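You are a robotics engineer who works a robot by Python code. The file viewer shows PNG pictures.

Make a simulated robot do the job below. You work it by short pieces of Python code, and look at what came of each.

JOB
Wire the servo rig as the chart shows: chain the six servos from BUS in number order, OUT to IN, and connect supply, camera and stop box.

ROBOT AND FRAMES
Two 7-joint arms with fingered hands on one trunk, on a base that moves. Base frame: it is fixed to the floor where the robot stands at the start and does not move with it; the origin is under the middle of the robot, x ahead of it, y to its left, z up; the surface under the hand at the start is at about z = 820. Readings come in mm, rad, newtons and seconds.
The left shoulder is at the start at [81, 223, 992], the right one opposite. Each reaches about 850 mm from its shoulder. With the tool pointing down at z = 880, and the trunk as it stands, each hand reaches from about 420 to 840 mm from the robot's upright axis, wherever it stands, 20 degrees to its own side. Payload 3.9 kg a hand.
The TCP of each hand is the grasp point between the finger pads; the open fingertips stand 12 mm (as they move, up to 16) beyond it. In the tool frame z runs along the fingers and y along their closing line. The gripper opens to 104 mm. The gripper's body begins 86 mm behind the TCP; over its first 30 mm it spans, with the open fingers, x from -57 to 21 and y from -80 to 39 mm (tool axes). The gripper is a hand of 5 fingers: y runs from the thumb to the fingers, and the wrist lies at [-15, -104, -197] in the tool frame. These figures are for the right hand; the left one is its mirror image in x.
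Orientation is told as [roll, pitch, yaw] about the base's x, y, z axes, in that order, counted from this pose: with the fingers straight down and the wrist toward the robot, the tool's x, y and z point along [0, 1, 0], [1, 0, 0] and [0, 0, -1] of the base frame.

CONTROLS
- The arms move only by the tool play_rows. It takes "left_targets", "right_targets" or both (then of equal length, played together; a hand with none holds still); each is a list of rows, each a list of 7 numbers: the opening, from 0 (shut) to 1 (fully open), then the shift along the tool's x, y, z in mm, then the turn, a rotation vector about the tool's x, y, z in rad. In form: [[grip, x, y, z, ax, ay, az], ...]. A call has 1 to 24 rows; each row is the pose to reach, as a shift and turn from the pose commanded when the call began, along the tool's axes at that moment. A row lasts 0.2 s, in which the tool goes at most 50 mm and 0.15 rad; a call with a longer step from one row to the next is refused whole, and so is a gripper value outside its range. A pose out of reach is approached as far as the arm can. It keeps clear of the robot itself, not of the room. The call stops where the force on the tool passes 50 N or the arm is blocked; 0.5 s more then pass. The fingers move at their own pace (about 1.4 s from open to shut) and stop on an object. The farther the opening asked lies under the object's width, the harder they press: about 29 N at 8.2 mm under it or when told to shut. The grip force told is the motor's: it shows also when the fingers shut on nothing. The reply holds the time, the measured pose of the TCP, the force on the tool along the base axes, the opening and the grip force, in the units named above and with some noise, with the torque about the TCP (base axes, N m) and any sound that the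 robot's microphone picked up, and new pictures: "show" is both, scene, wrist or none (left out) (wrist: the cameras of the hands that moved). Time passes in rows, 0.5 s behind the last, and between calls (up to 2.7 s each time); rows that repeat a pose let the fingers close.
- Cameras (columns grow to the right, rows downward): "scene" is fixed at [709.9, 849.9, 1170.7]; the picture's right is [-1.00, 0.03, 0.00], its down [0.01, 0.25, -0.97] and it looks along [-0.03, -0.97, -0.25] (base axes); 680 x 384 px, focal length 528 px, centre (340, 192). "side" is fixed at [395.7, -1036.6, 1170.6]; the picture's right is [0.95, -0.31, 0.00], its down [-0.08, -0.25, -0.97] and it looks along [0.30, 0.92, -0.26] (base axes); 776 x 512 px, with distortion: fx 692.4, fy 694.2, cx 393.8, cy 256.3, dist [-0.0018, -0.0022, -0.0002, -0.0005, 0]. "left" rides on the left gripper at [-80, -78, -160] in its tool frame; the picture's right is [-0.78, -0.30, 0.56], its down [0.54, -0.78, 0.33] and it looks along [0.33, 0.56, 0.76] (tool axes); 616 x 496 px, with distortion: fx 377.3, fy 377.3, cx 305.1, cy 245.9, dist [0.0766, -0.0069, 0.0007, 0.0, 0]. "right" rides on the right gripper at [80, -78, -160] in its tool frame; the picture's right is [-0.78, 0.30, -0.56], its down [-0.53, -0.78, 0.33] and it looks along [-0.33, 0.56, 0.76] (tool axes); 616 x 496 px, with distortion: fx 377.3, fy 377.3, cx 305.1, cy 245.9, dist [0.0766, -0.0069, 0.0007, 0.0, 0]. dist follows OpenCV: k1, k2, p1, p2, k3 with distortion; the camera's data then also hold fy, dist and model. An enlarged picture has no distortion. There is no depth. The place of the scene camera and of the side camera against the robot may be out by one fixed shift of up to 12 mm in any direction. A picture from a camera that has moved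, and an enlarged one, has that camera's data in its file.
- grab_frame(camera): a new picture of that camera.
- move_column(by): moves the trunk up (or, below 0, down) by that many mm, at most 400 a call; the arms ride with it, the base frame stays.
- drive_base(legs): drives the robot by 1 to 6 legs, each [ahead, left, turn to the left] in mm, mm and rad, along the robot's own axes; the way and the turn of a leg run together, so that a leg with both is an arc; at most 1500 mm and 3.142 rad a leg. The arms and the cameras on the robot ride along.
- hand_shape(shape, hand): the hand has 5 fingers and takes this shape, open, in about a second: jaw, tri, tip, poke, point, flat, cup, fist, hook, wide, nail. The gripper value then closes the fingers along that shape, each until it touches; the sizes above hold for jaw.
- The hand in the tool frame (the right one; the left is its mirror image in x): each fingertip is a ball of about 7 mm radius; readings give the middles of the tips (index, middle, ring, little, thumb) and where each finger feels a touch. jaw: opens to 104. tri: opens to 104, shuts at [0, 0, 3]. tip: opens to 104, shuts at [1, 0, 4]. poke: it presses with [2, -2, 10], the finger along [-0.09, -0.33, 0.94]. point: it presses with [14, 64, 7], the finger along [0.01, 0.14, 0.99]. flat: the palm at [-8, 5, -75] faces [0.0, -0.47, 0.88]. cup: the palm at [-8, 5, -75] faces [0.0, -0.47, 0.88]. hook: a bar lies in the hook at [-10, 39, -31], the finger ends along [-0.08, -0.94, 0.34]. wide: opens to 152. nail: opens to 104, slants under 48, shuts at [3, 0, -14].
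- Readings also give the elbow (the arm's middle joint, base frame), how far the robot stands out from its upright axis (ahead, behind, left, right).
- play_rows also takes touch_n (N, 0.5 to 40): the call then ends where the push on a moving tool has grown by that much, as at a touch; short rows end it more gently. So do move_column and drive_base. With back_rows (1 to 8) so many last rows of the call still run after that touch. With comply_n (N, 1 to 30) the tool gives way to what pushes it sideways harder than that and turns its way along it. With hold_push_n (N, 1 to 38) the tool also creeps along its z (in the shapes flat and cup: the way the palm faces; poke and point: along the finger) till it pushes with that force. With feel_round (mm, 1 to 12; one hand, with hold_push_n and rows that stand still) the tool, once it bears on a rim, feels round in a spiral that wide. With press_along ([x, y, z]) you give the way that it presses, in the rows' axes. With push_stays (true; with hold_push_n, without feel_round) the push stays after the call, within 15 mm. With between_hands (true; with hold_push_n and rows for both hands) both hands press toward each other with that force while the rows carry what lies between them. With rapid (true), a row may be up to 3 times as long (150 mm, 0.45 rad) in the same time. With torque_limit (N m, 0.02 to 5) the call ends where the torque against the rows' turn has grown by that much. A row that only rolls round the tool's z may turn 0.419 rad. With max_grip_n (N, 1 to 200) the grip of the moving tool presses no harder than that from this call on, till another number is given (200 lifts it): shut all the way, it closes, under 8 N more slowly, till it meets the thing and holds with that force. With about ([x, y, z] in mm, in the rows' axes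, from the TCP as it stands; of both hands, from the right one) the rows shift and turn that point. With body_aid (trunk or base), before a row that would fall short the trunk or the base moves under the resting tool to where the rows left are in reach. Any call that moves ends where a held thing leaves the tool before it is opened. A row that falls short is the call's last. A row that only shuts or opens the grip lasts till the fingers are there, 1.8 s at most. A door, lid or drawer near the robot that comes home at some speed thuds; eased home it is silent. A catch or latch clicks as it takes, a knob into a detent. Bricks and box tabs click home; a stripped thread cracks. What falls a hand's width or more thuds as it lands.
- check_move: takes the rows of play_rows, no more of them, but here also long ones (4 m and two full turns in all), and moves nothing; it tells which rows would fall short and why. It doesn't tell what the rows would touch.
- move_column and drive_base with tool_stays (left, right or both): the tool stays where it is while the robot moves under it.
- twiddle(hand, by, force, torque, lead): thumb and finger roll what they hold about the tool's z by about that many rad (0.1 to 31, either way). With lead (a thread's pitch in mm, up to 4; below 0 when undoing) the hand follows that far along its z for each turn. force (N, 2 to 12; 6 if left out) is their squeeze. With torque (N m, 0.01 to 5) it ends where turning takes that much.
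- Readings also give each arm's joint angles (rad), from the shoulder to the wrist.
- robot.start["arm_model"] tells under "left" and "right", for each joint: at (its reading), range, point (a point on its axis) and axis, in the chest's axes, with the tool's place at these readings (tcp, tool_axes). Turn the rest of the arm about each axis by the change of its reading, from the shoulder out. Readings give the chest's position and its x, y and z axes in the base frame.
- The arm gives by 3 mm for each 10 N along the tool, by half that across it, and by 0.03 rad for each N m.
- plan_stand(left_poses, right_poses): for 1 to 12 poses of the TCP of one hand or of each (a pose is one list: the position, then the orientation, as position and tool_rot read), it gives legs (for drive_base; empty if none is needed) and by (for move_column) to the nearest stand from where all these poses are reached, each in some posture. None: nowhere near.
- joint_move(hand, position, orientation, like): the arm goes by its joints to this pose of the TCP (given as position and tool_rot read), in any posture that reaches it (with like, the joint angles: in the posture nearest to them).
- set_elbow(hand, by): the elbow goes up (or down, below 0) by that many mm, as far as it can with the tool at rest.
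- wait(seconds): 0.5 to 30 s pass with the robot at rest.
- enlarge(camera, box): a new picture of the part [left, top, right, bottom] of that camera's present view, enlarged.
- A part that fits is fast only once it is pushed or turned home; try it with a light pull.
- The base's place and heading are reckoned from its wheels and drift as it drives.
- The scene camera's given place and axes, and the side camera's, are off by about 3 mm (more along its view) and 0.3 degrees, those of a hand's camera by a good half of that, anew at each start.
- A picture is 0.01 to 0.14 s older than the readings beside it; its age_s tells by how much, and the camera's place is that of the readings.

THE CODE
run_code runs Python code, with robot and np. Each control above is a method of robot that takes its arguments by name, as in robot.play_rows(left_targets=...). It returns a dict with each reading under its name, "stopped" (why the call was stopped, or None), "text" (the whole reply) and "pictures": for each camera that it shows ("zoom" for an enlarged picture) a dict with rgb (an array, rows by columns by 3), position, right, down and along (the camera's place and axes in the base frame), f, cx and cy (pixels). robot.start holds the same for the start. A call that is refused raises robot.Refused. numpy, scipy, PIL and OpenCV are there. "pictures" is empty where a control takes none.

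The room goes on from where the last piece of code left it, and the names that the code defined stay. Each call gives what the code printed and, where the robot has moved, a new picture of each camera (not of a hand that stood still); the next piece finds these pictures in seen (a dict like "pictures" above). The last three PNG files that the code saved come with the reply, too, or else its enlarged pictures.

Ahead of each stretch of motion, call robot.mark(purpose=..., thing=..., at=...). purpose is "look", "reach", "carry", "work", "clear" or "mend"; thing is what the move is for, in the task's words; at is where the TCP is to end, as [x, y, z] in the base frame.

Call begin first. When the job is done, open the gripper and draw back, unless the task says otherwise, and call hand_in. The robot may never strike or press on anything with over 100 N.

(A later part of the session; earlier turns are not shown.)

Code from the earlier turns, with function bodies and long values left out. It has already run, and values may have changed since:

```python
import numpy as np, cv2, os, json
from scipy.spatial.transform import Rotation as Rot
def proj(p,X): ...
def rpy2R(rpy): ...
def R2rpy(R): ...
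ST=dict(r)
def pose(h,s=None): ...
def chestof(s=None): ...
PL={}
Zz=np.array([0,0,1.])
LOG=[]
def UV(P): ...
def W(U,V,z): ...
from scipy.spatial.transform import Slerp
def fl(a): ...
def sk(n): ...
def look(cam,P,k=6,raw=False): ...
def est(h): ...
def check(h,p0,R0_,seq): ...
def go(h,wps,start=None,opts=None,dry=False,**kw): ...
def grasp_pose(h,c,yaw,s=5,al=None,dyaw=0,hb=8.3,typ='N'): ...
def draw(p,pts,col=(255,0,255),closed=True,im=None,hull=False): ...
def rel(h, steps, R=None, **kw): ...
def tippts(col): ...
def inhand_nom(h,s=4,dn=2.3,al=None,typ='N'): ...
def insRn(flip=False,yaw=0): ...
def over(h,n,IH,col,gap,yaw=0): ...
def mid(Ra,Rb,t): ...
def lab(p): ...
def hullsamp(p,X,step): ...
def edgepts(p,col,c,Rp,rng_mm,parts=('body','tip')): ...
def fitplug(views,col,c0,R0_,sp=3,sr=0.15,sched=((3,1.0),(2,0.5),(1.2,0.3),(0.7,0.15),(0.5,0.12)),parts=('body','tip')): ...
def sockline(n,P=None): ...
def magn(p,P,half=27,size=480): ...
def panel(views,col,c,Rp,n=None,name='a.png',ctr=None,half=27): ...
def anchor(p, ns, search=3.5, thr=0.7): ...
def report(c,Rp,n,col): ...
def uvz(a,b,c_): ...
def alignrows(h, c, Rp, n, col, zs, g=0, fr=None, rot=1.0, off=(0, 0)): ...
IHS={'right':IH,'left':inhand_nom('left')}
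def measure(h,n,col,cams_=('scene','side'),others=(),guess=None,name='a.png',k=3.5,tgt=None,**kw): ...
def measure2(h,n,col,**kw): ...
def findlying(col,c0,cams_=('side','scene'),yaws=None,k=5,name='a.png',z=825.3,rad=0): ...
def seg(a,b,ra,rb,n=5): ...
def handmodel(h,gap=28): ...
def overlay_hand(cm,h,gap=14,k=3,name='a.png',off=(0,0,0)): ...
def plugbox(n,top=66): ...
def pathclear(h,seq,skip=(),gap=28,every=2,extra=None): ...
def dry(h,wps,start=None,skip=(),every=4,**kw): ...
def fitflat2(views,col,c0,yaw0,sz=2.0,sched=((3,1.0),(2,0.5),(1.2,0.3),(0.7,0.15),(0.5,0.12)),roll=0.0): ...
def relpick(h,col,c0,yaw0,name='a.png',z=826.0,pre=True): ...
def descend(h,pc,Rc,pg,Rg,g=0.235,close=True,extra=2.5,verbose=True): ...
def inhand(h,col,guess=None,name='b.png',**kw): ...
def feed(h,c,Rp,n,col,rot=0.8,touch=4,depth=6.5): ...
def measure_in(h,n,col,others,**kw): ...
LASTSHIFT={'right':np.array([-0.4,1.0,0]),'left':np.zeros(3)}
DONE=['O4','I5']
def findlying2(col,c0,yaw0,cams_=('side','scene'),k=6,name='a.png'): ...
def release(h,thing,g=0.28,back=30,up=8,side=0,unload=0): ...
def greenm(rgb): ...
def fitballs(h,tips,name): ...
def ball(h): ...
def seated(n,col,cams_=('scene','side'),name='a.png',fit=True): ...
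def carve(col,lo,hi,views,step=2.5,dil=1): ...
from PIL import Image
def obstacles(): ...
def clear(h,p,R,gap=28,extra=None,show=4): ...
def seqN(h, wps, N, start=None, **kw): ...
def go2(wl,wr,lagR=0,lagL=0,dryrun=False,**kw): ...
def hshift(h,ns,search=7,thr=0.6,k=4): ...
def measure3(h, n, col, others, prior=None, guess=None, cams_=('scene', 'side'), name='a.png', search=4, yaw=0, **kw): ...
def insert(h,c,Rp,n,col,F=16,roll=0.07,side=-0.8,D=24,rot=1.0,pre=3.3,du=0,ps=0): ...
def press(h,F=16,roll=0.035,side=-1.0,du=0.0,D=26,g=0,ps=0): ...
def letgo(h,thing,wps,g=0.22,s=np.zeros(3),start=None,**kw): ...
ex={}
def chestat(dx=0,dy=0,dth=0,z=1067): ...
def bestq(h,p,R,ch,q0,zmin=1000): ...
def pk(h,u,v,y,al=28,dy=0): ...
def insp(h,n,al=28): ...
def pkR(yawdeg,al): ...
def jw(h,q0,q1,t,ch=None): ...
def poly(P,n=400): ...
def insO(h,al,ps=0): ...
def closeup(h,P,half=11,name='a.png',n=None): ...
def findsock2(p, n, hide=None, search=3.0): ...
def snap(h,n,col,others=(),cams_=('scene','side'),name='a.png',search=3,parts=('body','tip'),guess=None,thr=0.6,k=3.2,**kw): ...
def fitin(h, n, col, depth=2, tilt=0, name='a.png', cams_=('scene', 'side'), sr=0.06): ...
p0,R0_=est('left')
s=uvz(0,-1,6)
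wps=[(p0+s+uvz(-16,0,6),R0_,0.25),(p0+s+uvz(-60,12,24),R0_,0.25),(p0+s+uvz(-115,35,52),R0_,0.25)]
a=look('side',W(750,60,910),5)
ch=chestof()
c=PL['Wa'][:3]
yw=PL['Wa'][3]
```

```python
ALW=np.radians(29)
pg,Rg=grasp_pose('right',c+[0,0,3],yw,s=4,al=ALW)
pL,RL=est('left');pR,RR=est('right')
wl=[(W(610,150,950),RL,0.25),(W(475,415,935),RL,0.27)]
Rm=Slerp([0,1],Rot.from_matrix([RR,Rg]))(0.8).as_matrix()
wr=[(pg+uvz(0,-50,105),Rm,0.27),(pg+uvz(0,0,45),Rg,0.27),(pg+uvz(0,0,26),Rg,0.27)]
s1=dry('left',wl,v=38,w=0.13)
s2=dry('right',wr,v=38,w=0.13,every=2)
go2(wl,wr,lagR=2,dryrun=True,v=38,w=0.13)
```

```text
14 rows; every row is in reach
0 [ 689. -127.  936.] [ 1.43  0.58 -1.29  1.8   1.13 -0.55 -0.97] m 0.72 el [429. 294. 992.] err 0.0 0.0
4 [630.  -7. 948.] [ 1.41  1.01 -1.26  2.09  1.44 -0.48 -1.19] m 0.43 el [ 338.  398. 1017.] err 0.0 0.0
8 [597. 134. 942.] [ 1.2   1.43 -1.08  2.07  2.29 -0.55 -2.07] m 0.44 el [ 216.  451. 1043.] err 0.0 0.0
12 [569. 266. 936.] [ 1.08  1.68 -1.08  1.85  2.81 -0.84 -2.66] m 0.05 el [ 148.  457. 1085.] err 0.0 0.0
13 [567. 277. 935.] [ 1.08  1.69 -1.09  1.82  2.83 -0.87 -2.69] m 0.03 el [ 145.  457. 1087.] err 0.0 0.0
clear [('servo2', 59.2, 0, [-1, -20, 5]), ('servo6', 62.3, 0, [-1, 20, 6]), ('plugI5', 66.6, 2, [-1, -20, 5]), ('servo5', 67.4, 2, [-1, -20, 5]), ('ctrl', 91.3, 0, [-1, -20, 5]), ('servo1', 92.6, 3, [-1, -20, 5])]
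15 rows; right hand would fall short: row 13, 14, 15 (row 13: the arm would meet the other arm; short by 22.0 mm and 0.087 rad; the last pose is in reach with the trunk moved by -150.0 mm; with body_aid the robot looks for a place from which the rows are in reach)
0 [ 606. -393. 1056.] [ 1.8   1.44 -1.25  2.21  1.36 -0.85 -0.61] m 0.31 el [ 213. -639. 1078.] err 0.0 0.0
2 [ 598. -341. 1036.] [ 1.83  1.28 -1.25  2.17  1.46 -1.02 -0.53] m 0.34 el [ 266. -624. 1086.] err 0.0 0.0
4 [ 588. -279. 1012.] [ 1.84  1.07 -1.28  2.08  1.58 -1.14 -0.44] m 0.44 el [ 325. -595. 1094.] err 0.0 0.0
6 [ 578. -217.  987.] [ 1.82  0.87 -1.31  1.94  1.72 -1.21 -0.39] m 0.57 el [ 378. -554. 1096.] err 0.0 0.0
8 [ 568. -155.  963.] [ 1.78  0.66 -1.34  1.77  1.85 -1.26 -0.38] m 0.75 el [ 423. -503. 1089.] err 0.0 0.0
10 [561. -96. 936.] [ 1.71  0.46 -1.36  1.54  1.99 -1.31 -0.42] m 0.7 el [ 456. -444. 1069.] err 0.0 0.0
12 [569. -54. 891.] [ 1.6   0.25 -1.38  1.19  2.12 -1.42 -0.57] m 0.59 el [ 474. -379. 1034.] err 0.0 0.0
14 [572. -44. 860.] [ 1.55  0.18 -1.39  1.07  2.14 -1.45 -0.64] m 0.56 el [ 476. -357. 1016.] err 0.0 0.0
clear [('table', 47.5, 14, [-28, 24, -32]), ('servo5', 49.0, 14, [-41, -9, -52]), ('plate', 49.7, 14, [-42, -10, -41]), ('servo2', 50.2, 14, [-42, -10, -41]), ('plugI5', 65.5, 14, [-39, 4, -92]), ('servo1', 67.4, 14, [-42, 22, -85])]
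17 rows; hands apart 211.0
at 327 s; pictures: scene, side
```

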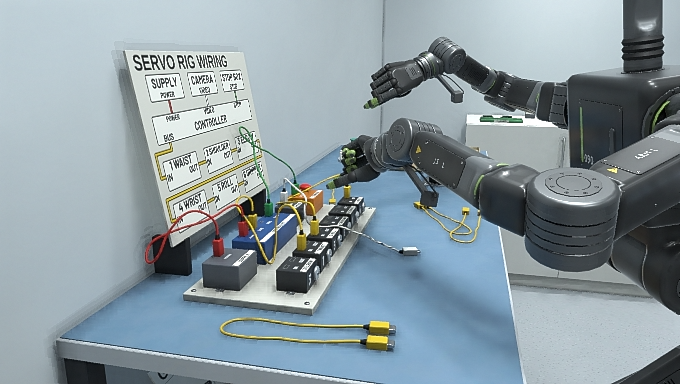

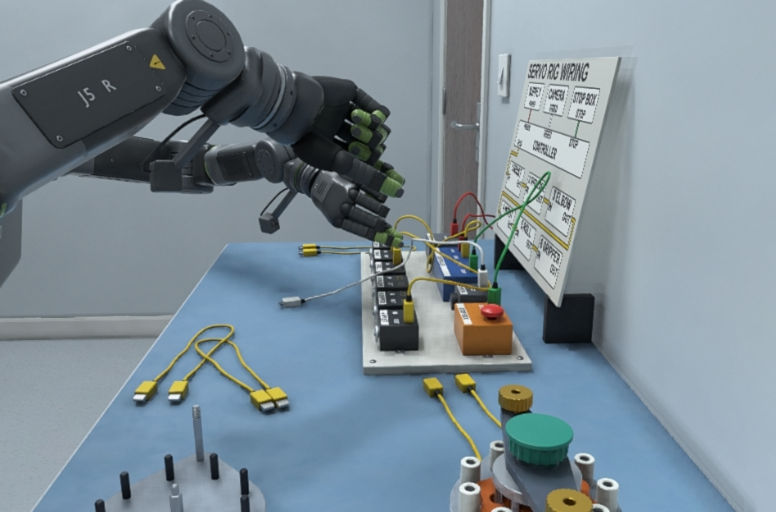

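```python
for r in LOG:
    if abs(r['t']-204.9)<0.05: print(r['left_position'],r['left_tool_rot'],r['left_joint angles'],r['left_elbow']);RP=rpy2R(r['left_tool_rot']);pP=np.array(r['left_position'])
wl=[(W(610,150,950),Slerp([0,1],Rot.from_matrix([RL,RP]))(0.3).as_matrix(),0.25),(W(475,415,935),RP,0.27)]
s1=dry('left',wl,v=38,w=0.13,every=2)
go2(wl,wr,lagR=2,dryrun=True,v=38,w=0.13)
```

```text
[568.1, 275.7, 927.3] [0.686, -0.042, -1.83] [1.377, 1.532, -1.159, 1.749, 2.375, -1.124, -2.002] [188.6, 455.1, 1063.4]
14 rows; every row is in reach
0 [ 689. -127.  936.] [ 1.43  0.58 -1.29  1.79  1.14 -0.55 -0.97] m 0.72 el [429. 294. 994.] err 0.0 0.0
2 [660. -73. 943.] [ 1.45  0.76 -1.27  1.94  1.28 -0.58 -1.  ] m 0.57 el [ 398.  342. 1007.] err 0.0 0.0
4 [630.  -7. 948.] [ 1.46  0.98 -1.25  2.05  1.52 -0.61 -1.15] m 0.47 el [ 349.  390. 1023.] err 0.0 0.0
6 [612.  63. 946.] [ 1.43  1.17 -1.19  2.06  1.83 -0.68 -1.41] m 0.46 el [ 296.  424. 1033.] err 0.0 0.0
8 [597. 134. 942.] [ 1.38  1.33 -1.13  2.    2.09 -0.8  -1.66] m 0.51 el [ 248.  444. 1043.] err 0.0 0.0
10 [582. 206. 939.] [ 1.34  1.45 -1.1   1.89  2.27 -0.96 -1.85] m 0.59 el [ 210.  453. 1055.] err 0.0 0.0
12 [569. 266. 936.] [ 1.33  1.52 -1.1   1.77  2.36 -1.11 -1.97] m 0.5 el [ 189.  456. 1063.] err 0.0 0.0
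13 [567. 277. 935.] [ 1.33  1.53 -1.1   1.74  2.37 -1.14 -1.99] m 0.49 el [ 187.  456. 1064.] err 0.0 0.0
clear [('servo2', 59.2, 0, [-1, -20, 5]), ('servo6', 62.3, 0, [-1, 20, 6]), ('plugI5', 66.7, 2, [-1, -20, 5]), ('servo5', 67.2, 2, [-1, -20, 5]), ('ctrl', 91.4, 0, [-1, -20, 5]), ('servo1', 92.5, 3, [-1, -20, 5])]
17 rows; hands apart 208.0
at 327 s; pictures: scene, side
```

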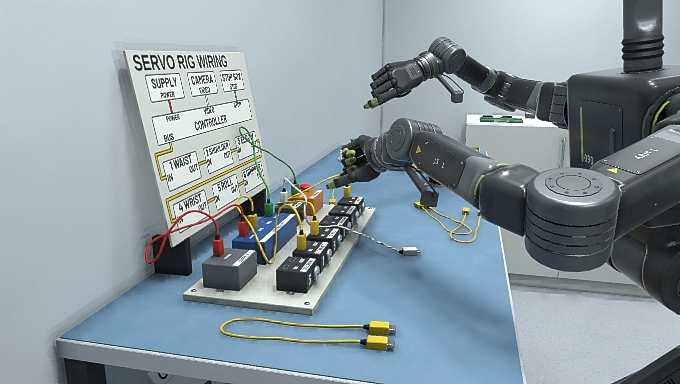

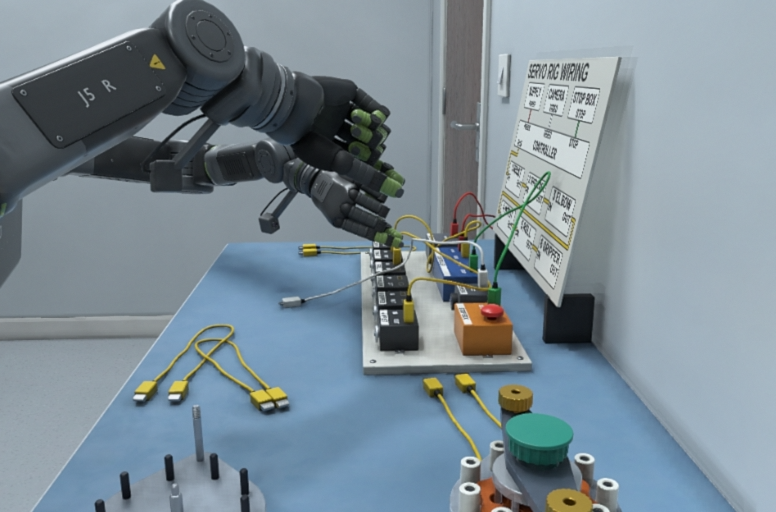

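```python
robot.mark(purpose='reach',thing='second white plug of the camera cable',at=fl(pg))
r=go2(wl,wr,lagR=2,v=38,w=0.13)
c2,yw2,(pc,Rc)=relpick('right','white',c,yw,z=825.3)
PL['Wa']=findlying2('white',PL['Wa'][:3],PL['Wa'][3],name='b.png')
```

```text
17 rows; hands apart 208.0
t 331.8 pos [569.6, 274.9, 935.6] rot [0.684, -0.043, -1.833] F [-1.0, -0.4, -0.3] T [-0.05, 0.0, -0.02] w 27.1 gf 0.0
  q [1.286, 1.525, -1.026, 1.744, 2.363, -1.155, -1.974] elbow [190.8, 457.7, 1062.5] tips [-0.1, 21.1, 3.7] [0.1, -21.8, 3.7]
  > left joints allow a turn about the tool's z of: [1.92, -2.094]
  > right joints allow a turn about the tool's z of: [2.793, -0.698]
t 331.8 pos [571.6, -45.2, 859.7] rot [0.505, 0.0, 1.638] F [0.7, 1.0, 0.6] T [-0.05, 0.0, -0.01] w 30.0 gf 0.1
  q [1.552, 0.201, -1.391, 1.096, 2.136, -1.44, -0.627] elbow [478.8, -358.7, 1015.2] tips [0.5, 21.3, 4.0] [0.0, -20.6, 1.4]
  > left joints allow a turn about the tool's z of: [1.92, -2.094]
  > right joints allow a turn about the tool's z of: [2.793, -0.698]
plug [560.89 -44.85 825.39] [553.2 102.8 825.4] yaw -176.5 (0.07, [138])
plug [564.06 -44.45 824.  ] UV [556.2 104.  824. ] yaw -177.0 rel rig -161.9 (0.2, [155, 128])
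at 332 s; pictures: scene, right, left, side, a.png, b.png
```

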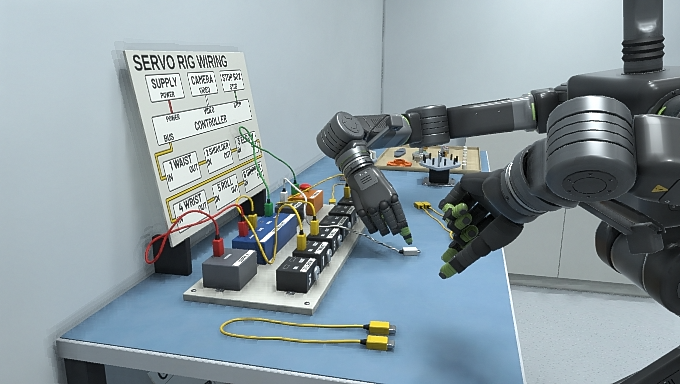

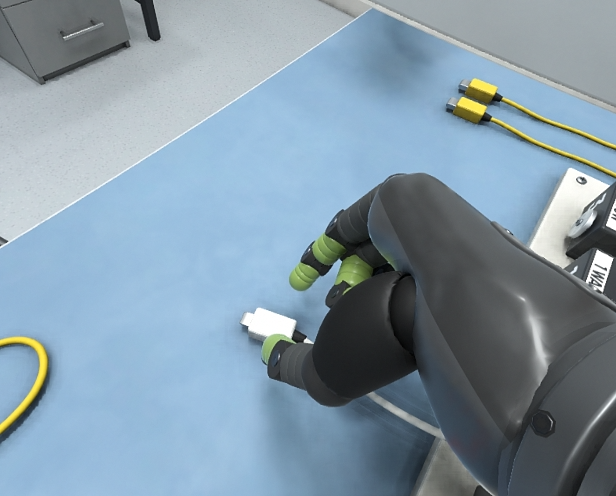

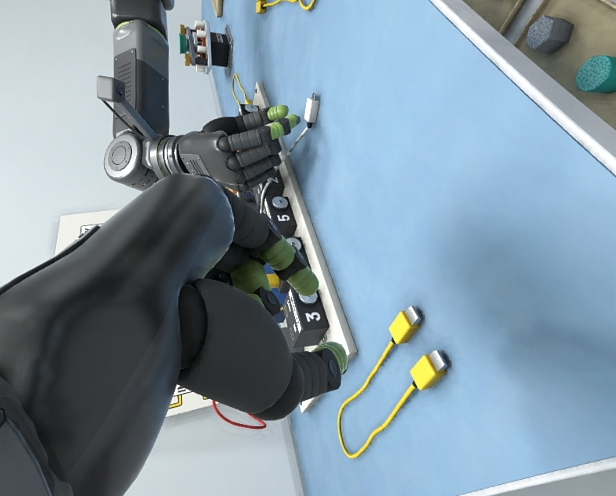

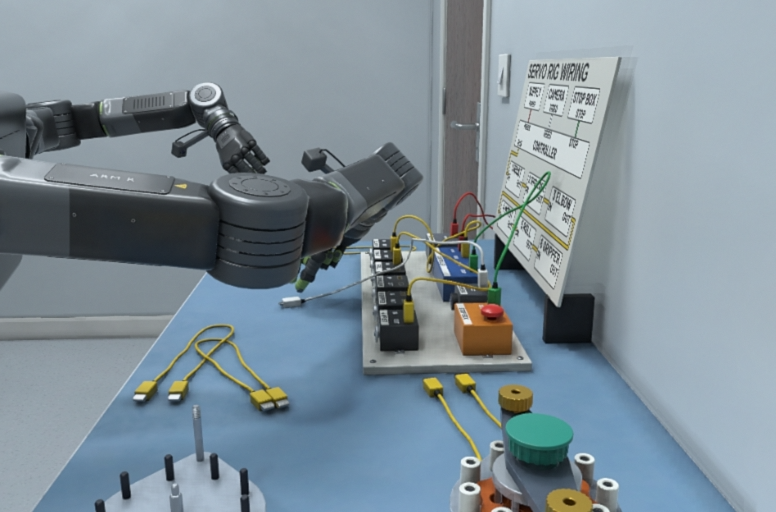

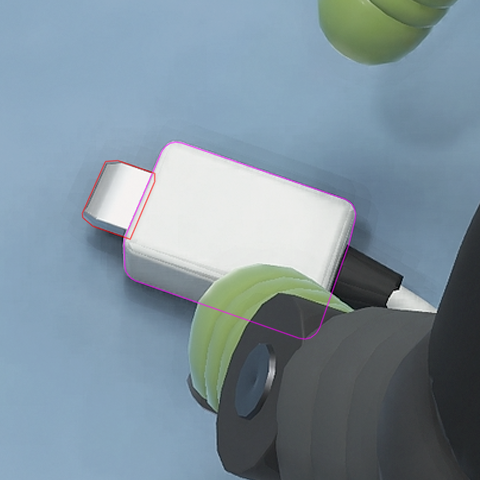

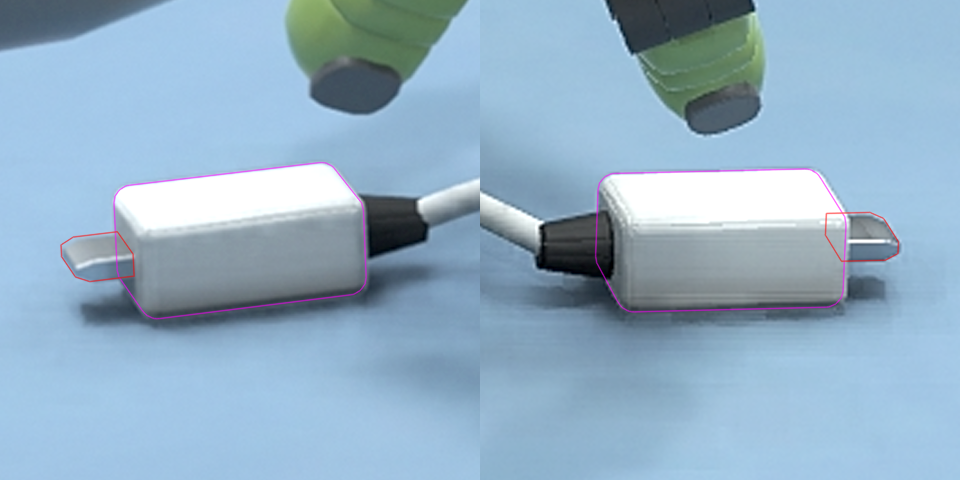

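```python
ft=np.array(ST['right_fingertips']);B=[pc+Rc@np.array([0.7,21,4.5]),pc+Rc@np.array([0.3,-21,3.5])]
ims=[]
for cm,b in(('scene',B[0]),('side',B[1])):
    q=look(cm,b-Zz*12,6);m=magn(q,b-Zz*12,26);im=m['rgb'].copy()
    for sh,colr in(((0,0,0),(255,0,0)),((3.2,0.4,-1.4),(0,255,255))):
        u,v=proj(m,b+np.array(sh));u2,v2=proj(m,b+np.array(sh)+7.3*m['right']);cv2.circle(im,(int(u),int(v)),int(abs(u2-u)),colr,1)
    ims.append(im)
Image.fromarray(np.hstack(ims)).save('a.png')
print(pc,pose('right')[0])
```

```text
[571.41 -43.97 860.12] [571.6 -45.2 859.7]
at 332 s; pictures: a.png
```

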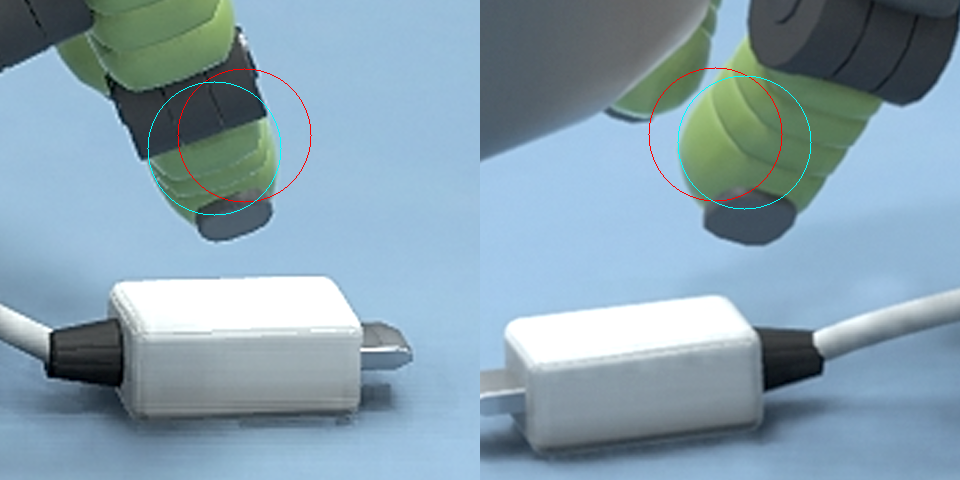

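```python
def descend(h,pc,Rc,pg,Rg,g=0.235,close=True,extra=2.5,verbose=True,**kw):
    d=pg-pc;rv=Rot.from_matrix(Rg@Rc.T).as_rotvec();H=-d[2];zs=[]
    z=0
    for s_ in(3,5,5,5,5,5,5,5,5):
        if z+s_<H-5.5: z+=s_;zs.append(z)
    zs+=[H-3.5,H-2.0]+list(np.arange(H-1,H+extra+0.01,0.8));st=[]
    for i,z in enumerate(zs):
        f=min(1,(i+1)/3.0);st.append((g,np.array([d[0]*f,d[1]*f,-z]),rv*f))
    if close:
        st+=[(0,st[-1][1]+[0,0,0.4],rv)]*3
        return rel(h,st,R=Rc,touch_n=2.5,back_rows=3,verbose=verbose,**kw)
    return rel(h,st,R=Rc,touch_n=2.5,verbose=verbose,**kw)
pg2,Rg2=grasp_pose('right',c2+[-0.5,-0.5,0],yw2,s=4.5,al=ALW)
print(pg2-pc)
r=descend('right',pc,Rc,pg2,Rg2,g=0.23,max_grip_n=12)
IHS['right']=inhand('right','white',guess=inhand_nom('right',al=ALW))
b_=IHS['right'][1].T@(ball('right')-IHS['right'][0]);print('pinch s,w,n',-b_[0],b_[1],b_[2])
```

```text
[ -3.04  -0.88 -27.96]
t 335.6 pos [568.5, -45.4, 831.6] rot [0.508, 0.002, 1.63] F [-0.4, 0.4, 0.9] T [0.0, 0.01, -0.01] w 10.7 gf 5.1
  q [1.504, 0.202, -1.398, 1.101, 2.105, -1.408, -0.642] elbow [476.2, -366.0, 1000.6] tips [1.0, 12.3, 3.7] [0.2, -15.3, 2.6]
  > right_touch: [[0.8, 7.1, 3.8], -, -, -, [-0.2, -10.1, 4.5]]
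  > right joints allow a turn about the tool's z of: [2.967, -0.698]
  > a touch in row 10; it went on from row 12
in hand [ 3.08 -1.44 10.31] rot vs 40deg grasp [4.62 4.51 5.22] (0.06, [106])
pinch s,w,n 4.483391346283454 -1.2206366494465026 2.7305029909313374
at 336 s; pictures: scene, right, side, b.png
```

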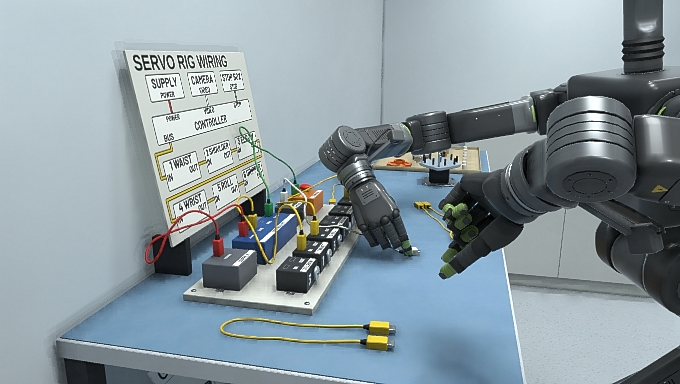

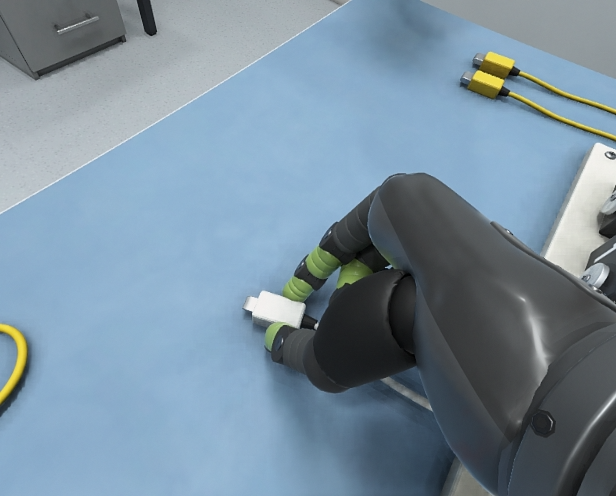

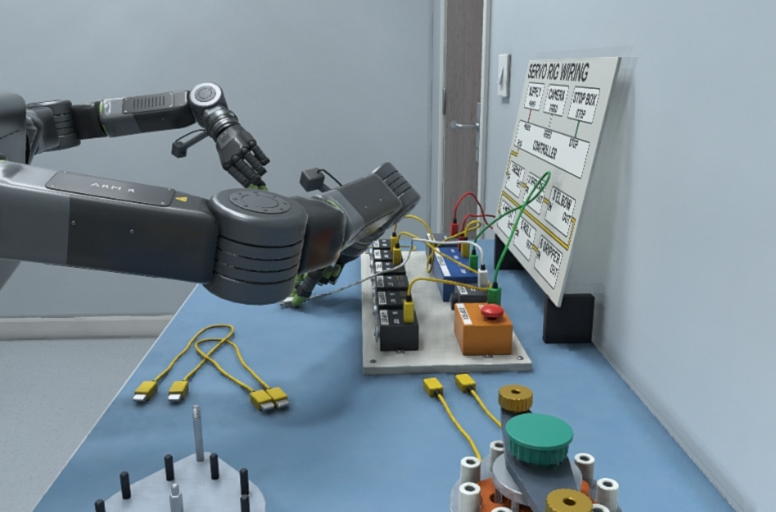

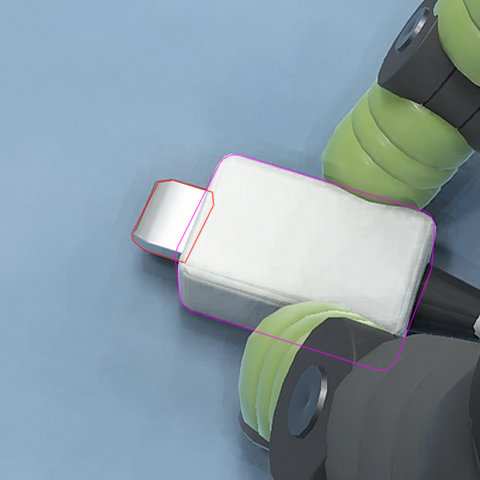

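```python
def alpha(h):
    Rtp=IHS[h][1];z=Rtp.T@np.array([0,0,1.]);return np.degrees(np.arctan2(z[0],-z[2]))
IHS['right']=inhand('right','white');print('alpha',alpha('right'))
pi_,Ri=over('right','VID',inhand_nom('right',s=4.5,al=np.radians(alpha('right'))),'white',11);pi_=pi_-LASTSHIFT['right']
pR,RR=est('right');SL=Slerp([0,1],Rot.from_matrix([RR,Ri]))
wr=[(pR+uvz(3,0,30),RR,0),(W(610,120,935),SL(0.45).as_matrix(),0),(W(720,135,968),SL(0.95).as_matrix(),0),(pi_+uvz(-12,0,38),Ri,0),(pi_+uvz(0,0,10),Ri,0),(pi_,Ri,0)]
seq=dry('right',wr,v=30,w=0.12,every=2)
```

```text
in hand [ 2.8  -1.12 10.84] rot vs 40deg grasp [2.79 4.67 3.09] (0.04, [103])
alpha 35.4059647170596
19 rows; every row is in reach
0 [569. -45. 842.] [ 1.52  0.2  -1.39  1.09  2.11 -1.42 -0.64] m 0.58 el [ 473. -360. 1004.] err 0.0 0.0
2 [581. -45. 877.] [ 1.6   0.24 -1.39  1.19  2.06 -1.37 -0.58] m 0.64 el [ 475. -372. 1031.] err 0.0 0.0
4 [598. -44. 902.] [ 1.69  0.29 -1.41  1.35  1.92 -1.25 -0.5 ] m 0.7 el [ 473. -389. 1059.] err 0.0 0.0
6 [619. -44. 925.] [ 1.77  0.33 -1.44  1.48  1.75 -1.14 -0.41] m 0.73 el [ 470. -401. 1085.] err 0.0 0.0
8 [646. -47. 942.] [ 1.83  0.35 -1.49  1.56  1.54 -1.04 -0.31] m 0.75 el [ 466. -408. 1103.] err 0.0 0.0
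10 [680. -51. 953.] [ 1.87  0.36 -1.56  1.62  1.29 -0.96 -0.2 ] m 0.76 el [ 464. -410. 1114.] err 0.0 0.0
12 [716. -56. 963.] [ 1.87  0.36 -1.61  1.64  0.99 -0.9  -0.08] m 0.76 el [ 464. -409. 1114.] err 0.0 0.0
14 [772. -68. 959.] [ 1.83  0.33 -1.64  1.51  0.82 -0.8  -0.09] m 0.74 el [ 468. -402. 1100.] err 0.0 0.0
16 [824. -81. 938.] [ 1.78  0.29 -1.67  1.31  0.82 -0.65 -0.19] m 0.69 el [ 473. -388. 1083.] err 0.0 0.0
18 [831. -83. 910.] [ 1.73  0.28 -1.68  1.27  0.77 -0.61 -0.18] m 0.68 el [ 474. -385. 1067.] err 0.0 0.0
clear [('plugSTP', 5.2, 18, [0, -20, -6]), ('plugBUS', 10.4, 18, [2, 19, -5]), ('ctrl', 28.2, 18, [1, -14, 5]), ('table', 29.2, 0, [-28, 24, -32]), ('plate', 38.7, 0, [-42, -10, -41]), ('servo5', 40.5, 0, [-39, 4, -92])]
at 336 s; pictures: scene, side, b.png
```

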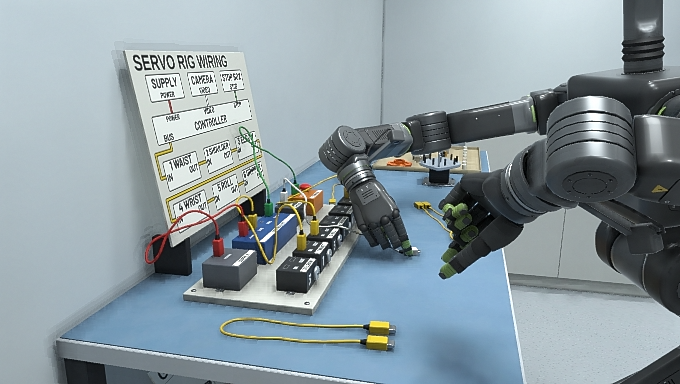

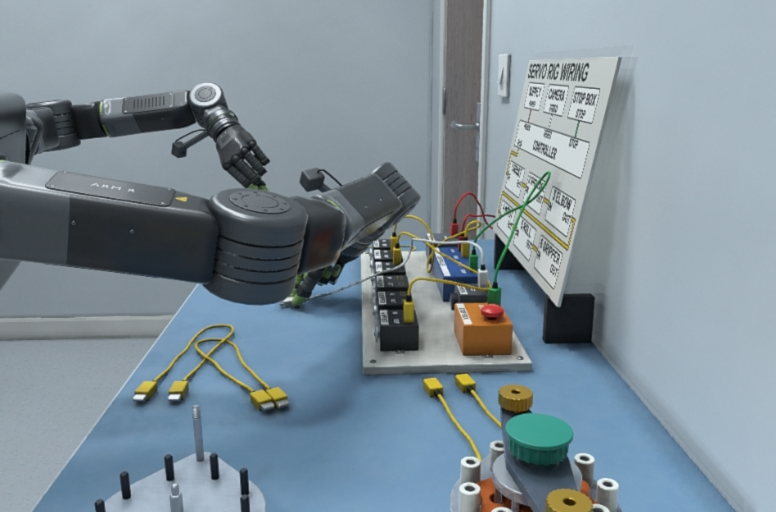

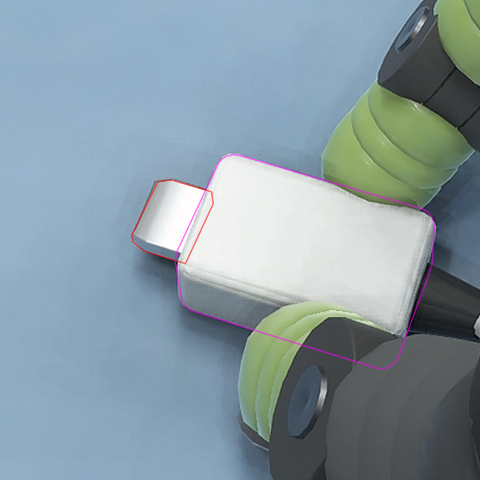

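```python
pi_,Ri=over('right','VID',inhand_nom('right',s=4.5,al=np.radians(32)),'white',15);pi_=pi_-LASTSHIFT['right']
SL=Slerp([0,1],Rot.from_matrix([RR,Ri]))
wr=[(pR+uvz(3,0,30),RR,0),(W(610,120,935),SL(0.45).as_matrix(),0),(W(720,137,970),SL(0.95).as_matrix(),0),(pi_+uvz(-12,2,36),Ri,0),(pi_+uvz(0,0,10),Ri,0),(pi_,Ri,0)]
robot.mark(purpose='carry',thing='second white plug to the controller VIDEO socket',at=fl(pi_-[0,0,21]))
r=go('right',wr,v=28,w=0.115)
IHS['right']=inhand('right','white');print('alpha',alpha('right'))
```

```text
t 340.1 pos [832.2, -84.0, 912.2] rot [-1.014, 0.001, 1.313] F [0.3, -0.2, -0.8] T [0.02, 0.03, 0.0] w 7.9 gf 5.2
  q [1.698, 0.29, -1.655, 1.309, 0.639, -0.628, -0.126] elbow [476.0, -391.9, 1059.2] tips [0.9, 11.1, 5.1] [0.2, -15.3, 2.6]
  > right_touch: [[1.5, 5.7, 4.9], -, -, -, [0.0, -9.7, 2.5]]
  > right joints allow a turn about the tool's z of: [2.443, -1.396]
in hand [ 2.01 -1.18 12.64] rot vs 40deg grasp [ 5.56 10.72 -1.18] (0.05, [95])
alpha 29.187176570066715
at 340 s; pictures: scene, right, side, b.png
```

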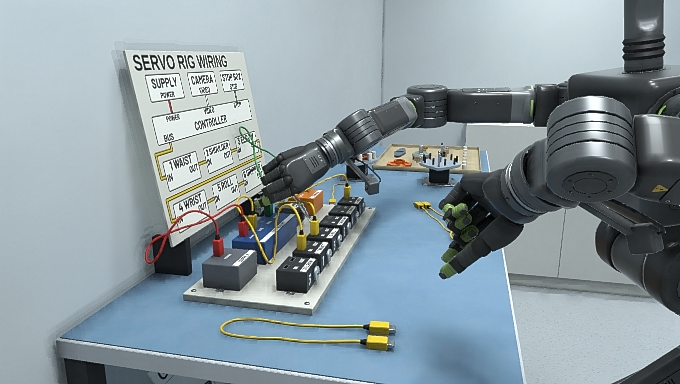

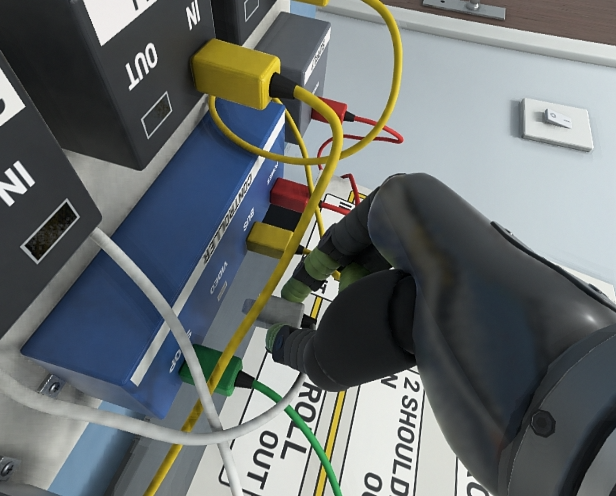

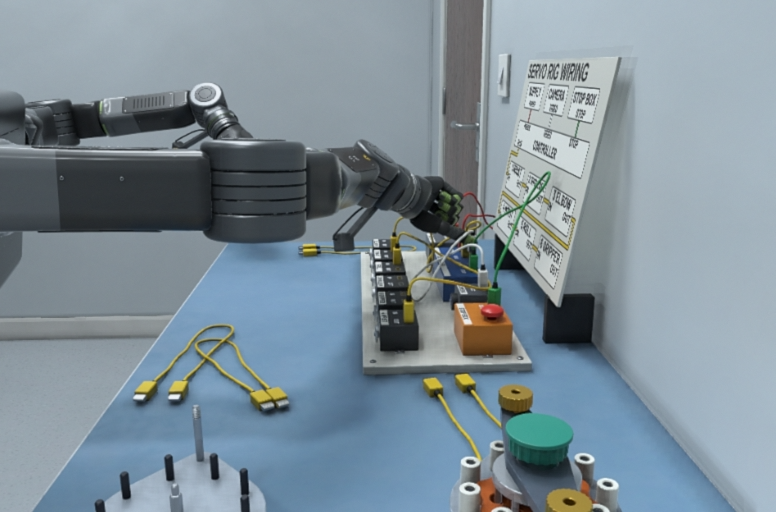

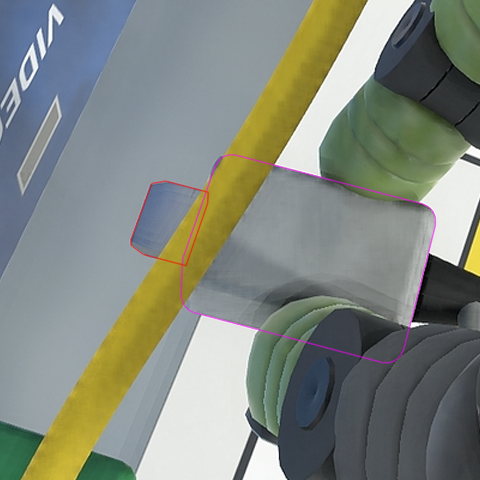

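```python
c,Rp,ih,va=snap('right','VID','white',['O5','I2'])
closeup('right',sk('VID')+Zz*22,28,'b.png','VID')
```

```text
anchor {'VID': (0.87, [0.2, -0.7, -0.1])} shift [ 0.67  1.68 -2.36] fit (0.14, [101, 89, 85])
tip - socket (u,v,z) [ 2.61 -3.17 13.36] tilt about (u,v,z) deg [-4.45  3.51 -1.67]
in hand [ 2.06 -1.2  12.55] [ 4.25 11.7  -2.48] pinch s,n 4.4 5.6
at 340 s; pictures: a.png, b.png
```

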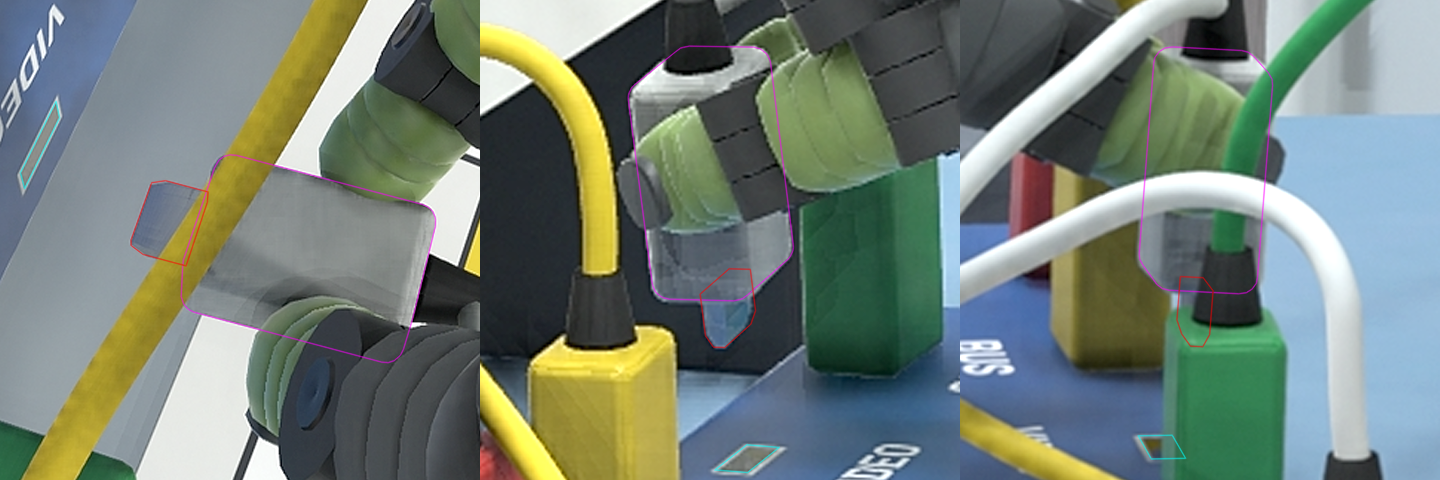

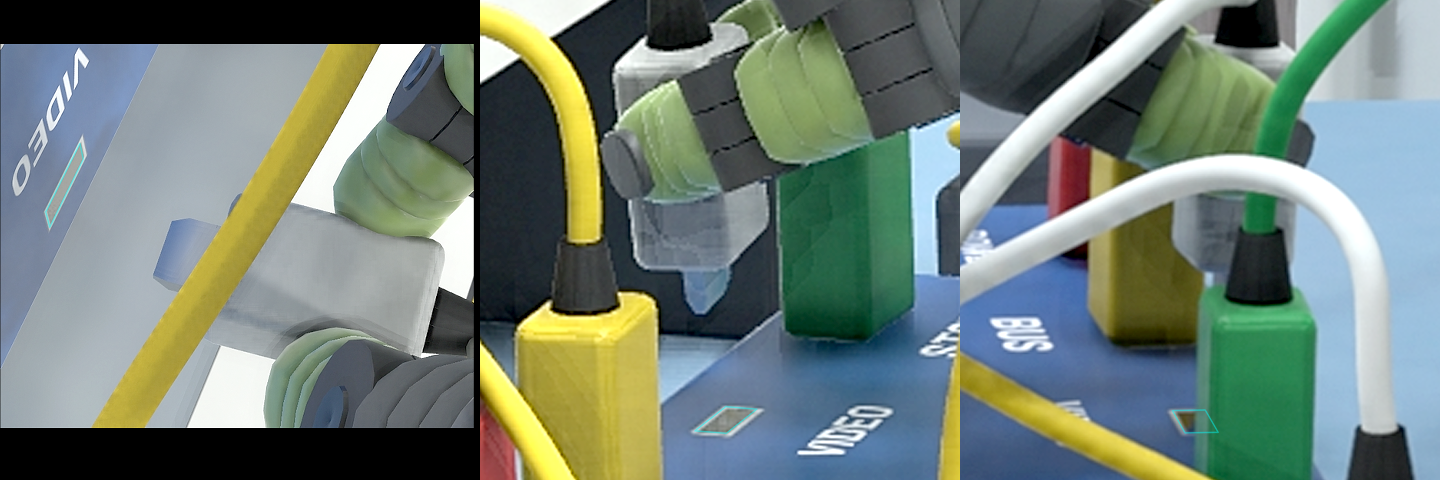

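```python
r=rel('right',alignrows('right',c,Rp,'VID','white',[11,7,4.2,2.8],fr=[0.45,0.85]))
c,Rp,ih,va=snap('right','VID','white',['O5','I2'])
closeup('right',sk('VID')+Zz*5,14,'b.png','VID')
```

```text
t 341.4 pos [828.8, -80.2, 902.6] rot [-1.077, -0.077, 1.343] F [-0.1, 0.0, 0.9] T [-0.01, 0.01, -0.02] w 7.9 gf 5.3
  q [1.593, 0.326, -1.585, 1.363, 0.4, -0.585, -0.014] elbow [472.1, -401.9, 1026.7] tips [0.9, 11.1, 5.1] [0.2, -15.3, 2.6]
  > right_touch: [[1.0, 6.7, 5.5], -, -, -, [0.6, -8.9, 2.7]]
  > right joints allow a turn about the tool's z of: [2.094, -1.92]
anchor {'VID': (0.8, [-0.3, 0.9, -0.2])} shift [ 0.21  2.9  -2.48] fit (0.11, [118, 88, 81])
tip - socket (u,v,z) [-0.35  1.35  3.65] tilt about (u,v,z) deg [-0.49  0.18  3.17]
in hand [ 2.17 -1.31 12.38] [ 1.76 11.92 -4.65] pinch s,n 4.4 5.4
at 341 s; pictures: scene, right, side, a.png, b.png
```

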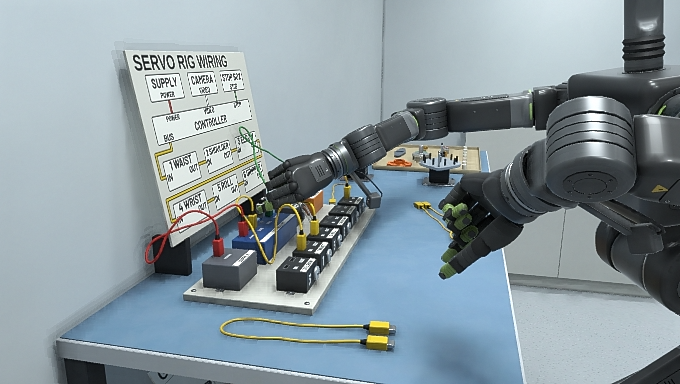

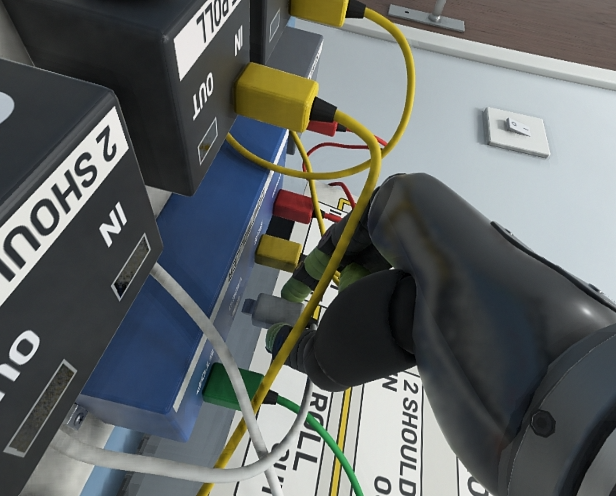

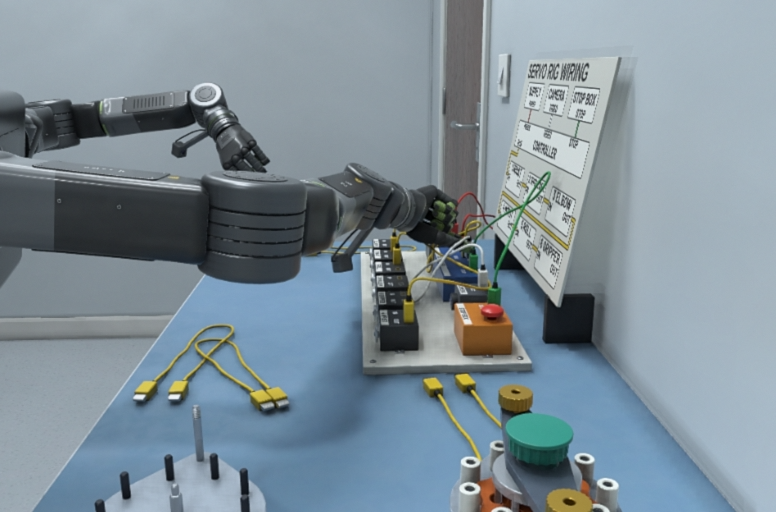

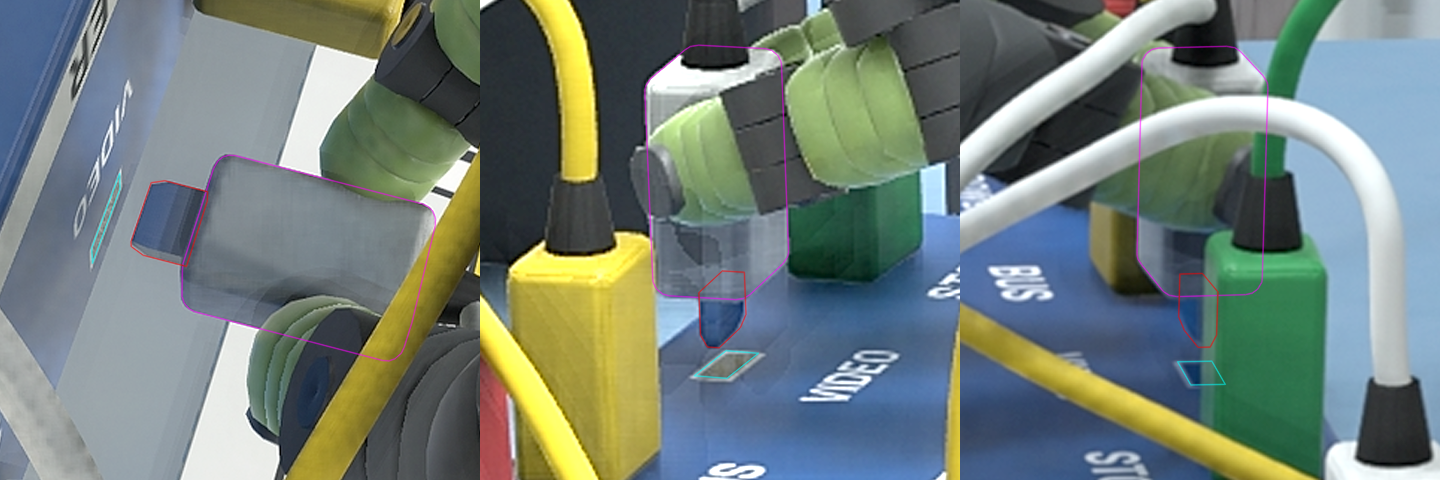

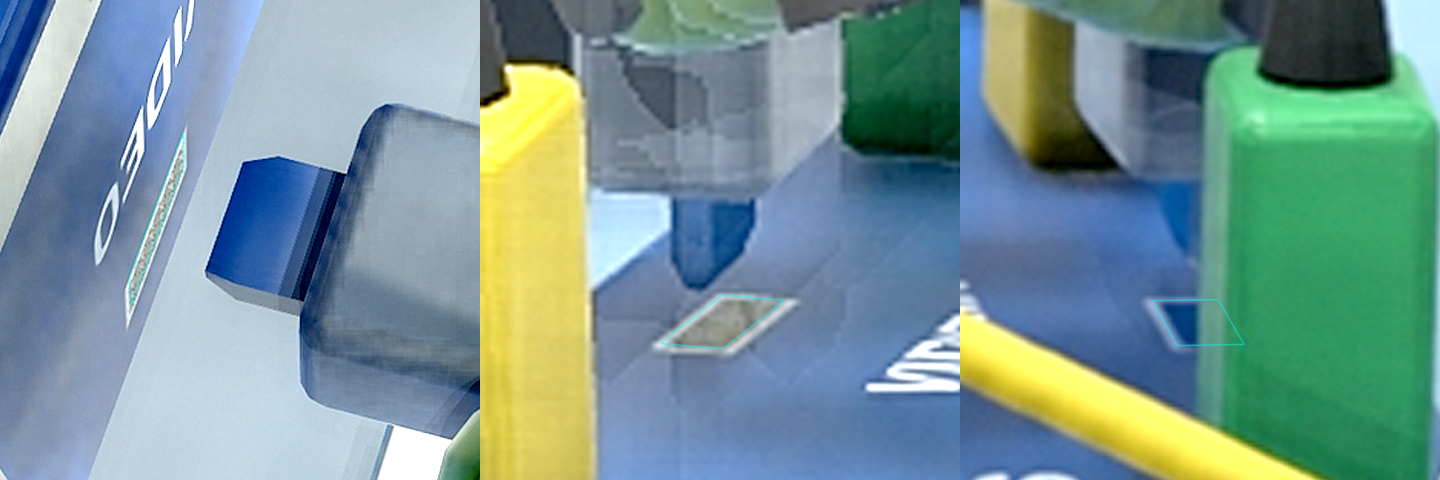

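```python
robot.mark(purpose='work',thing='push the white plug into the controller VIDEO socket',at=fl(est('right')[0]-[0,0,10]))
r=rel('right',alignrows('right',c,Rp,'VID','white',[3.0,2.0,1.0,0,-1,-2,-3,-4,-5],fr=[0.7],off=(0,-0.5),rot=0.6),touch_n=2.5)
p,R=pose('right');print(UV(p))
closeup('right',sk('VID')+Zz*5,14,'b.png','VID')
```

```text
STOPPED: stopped in row 9 (right hand): the force on the tool changed by as much as was asked; the commanded pose now lies on the row's line, as far along as the tool got
t 343.6 pos [826.8, -82.0, 897.0] rot [-1.075, -0.082, 1.313] F [-0.3, 0.1, 2.1] T [-0.02, 0.01, -0.03] w 7.3 gf 8.4
  q [1.59, 0.323, -1.588, 1.374, 0.358, -0.62, 0.038] elbow [468.1, -401.5, 1023.5] tips [0.9, 11.1, 5.1] [-1.2, -14.0, 2.5]
  > right_touch: [[-0.2, 6.9, 5.0], -, -, -, [-0.8, -9.2, 2.4]]
  > right joints allow a turn about the tool's z of: [2.094, -1.92]
  > stopped in row 9 (right hand): the force on the tool changed by as much as was asked; the commanded pose now lies on the row's line, as far along as the tool got
[819.6 136.2 897. ]
at 344 s; pictures: scene, right, side, b.png
```

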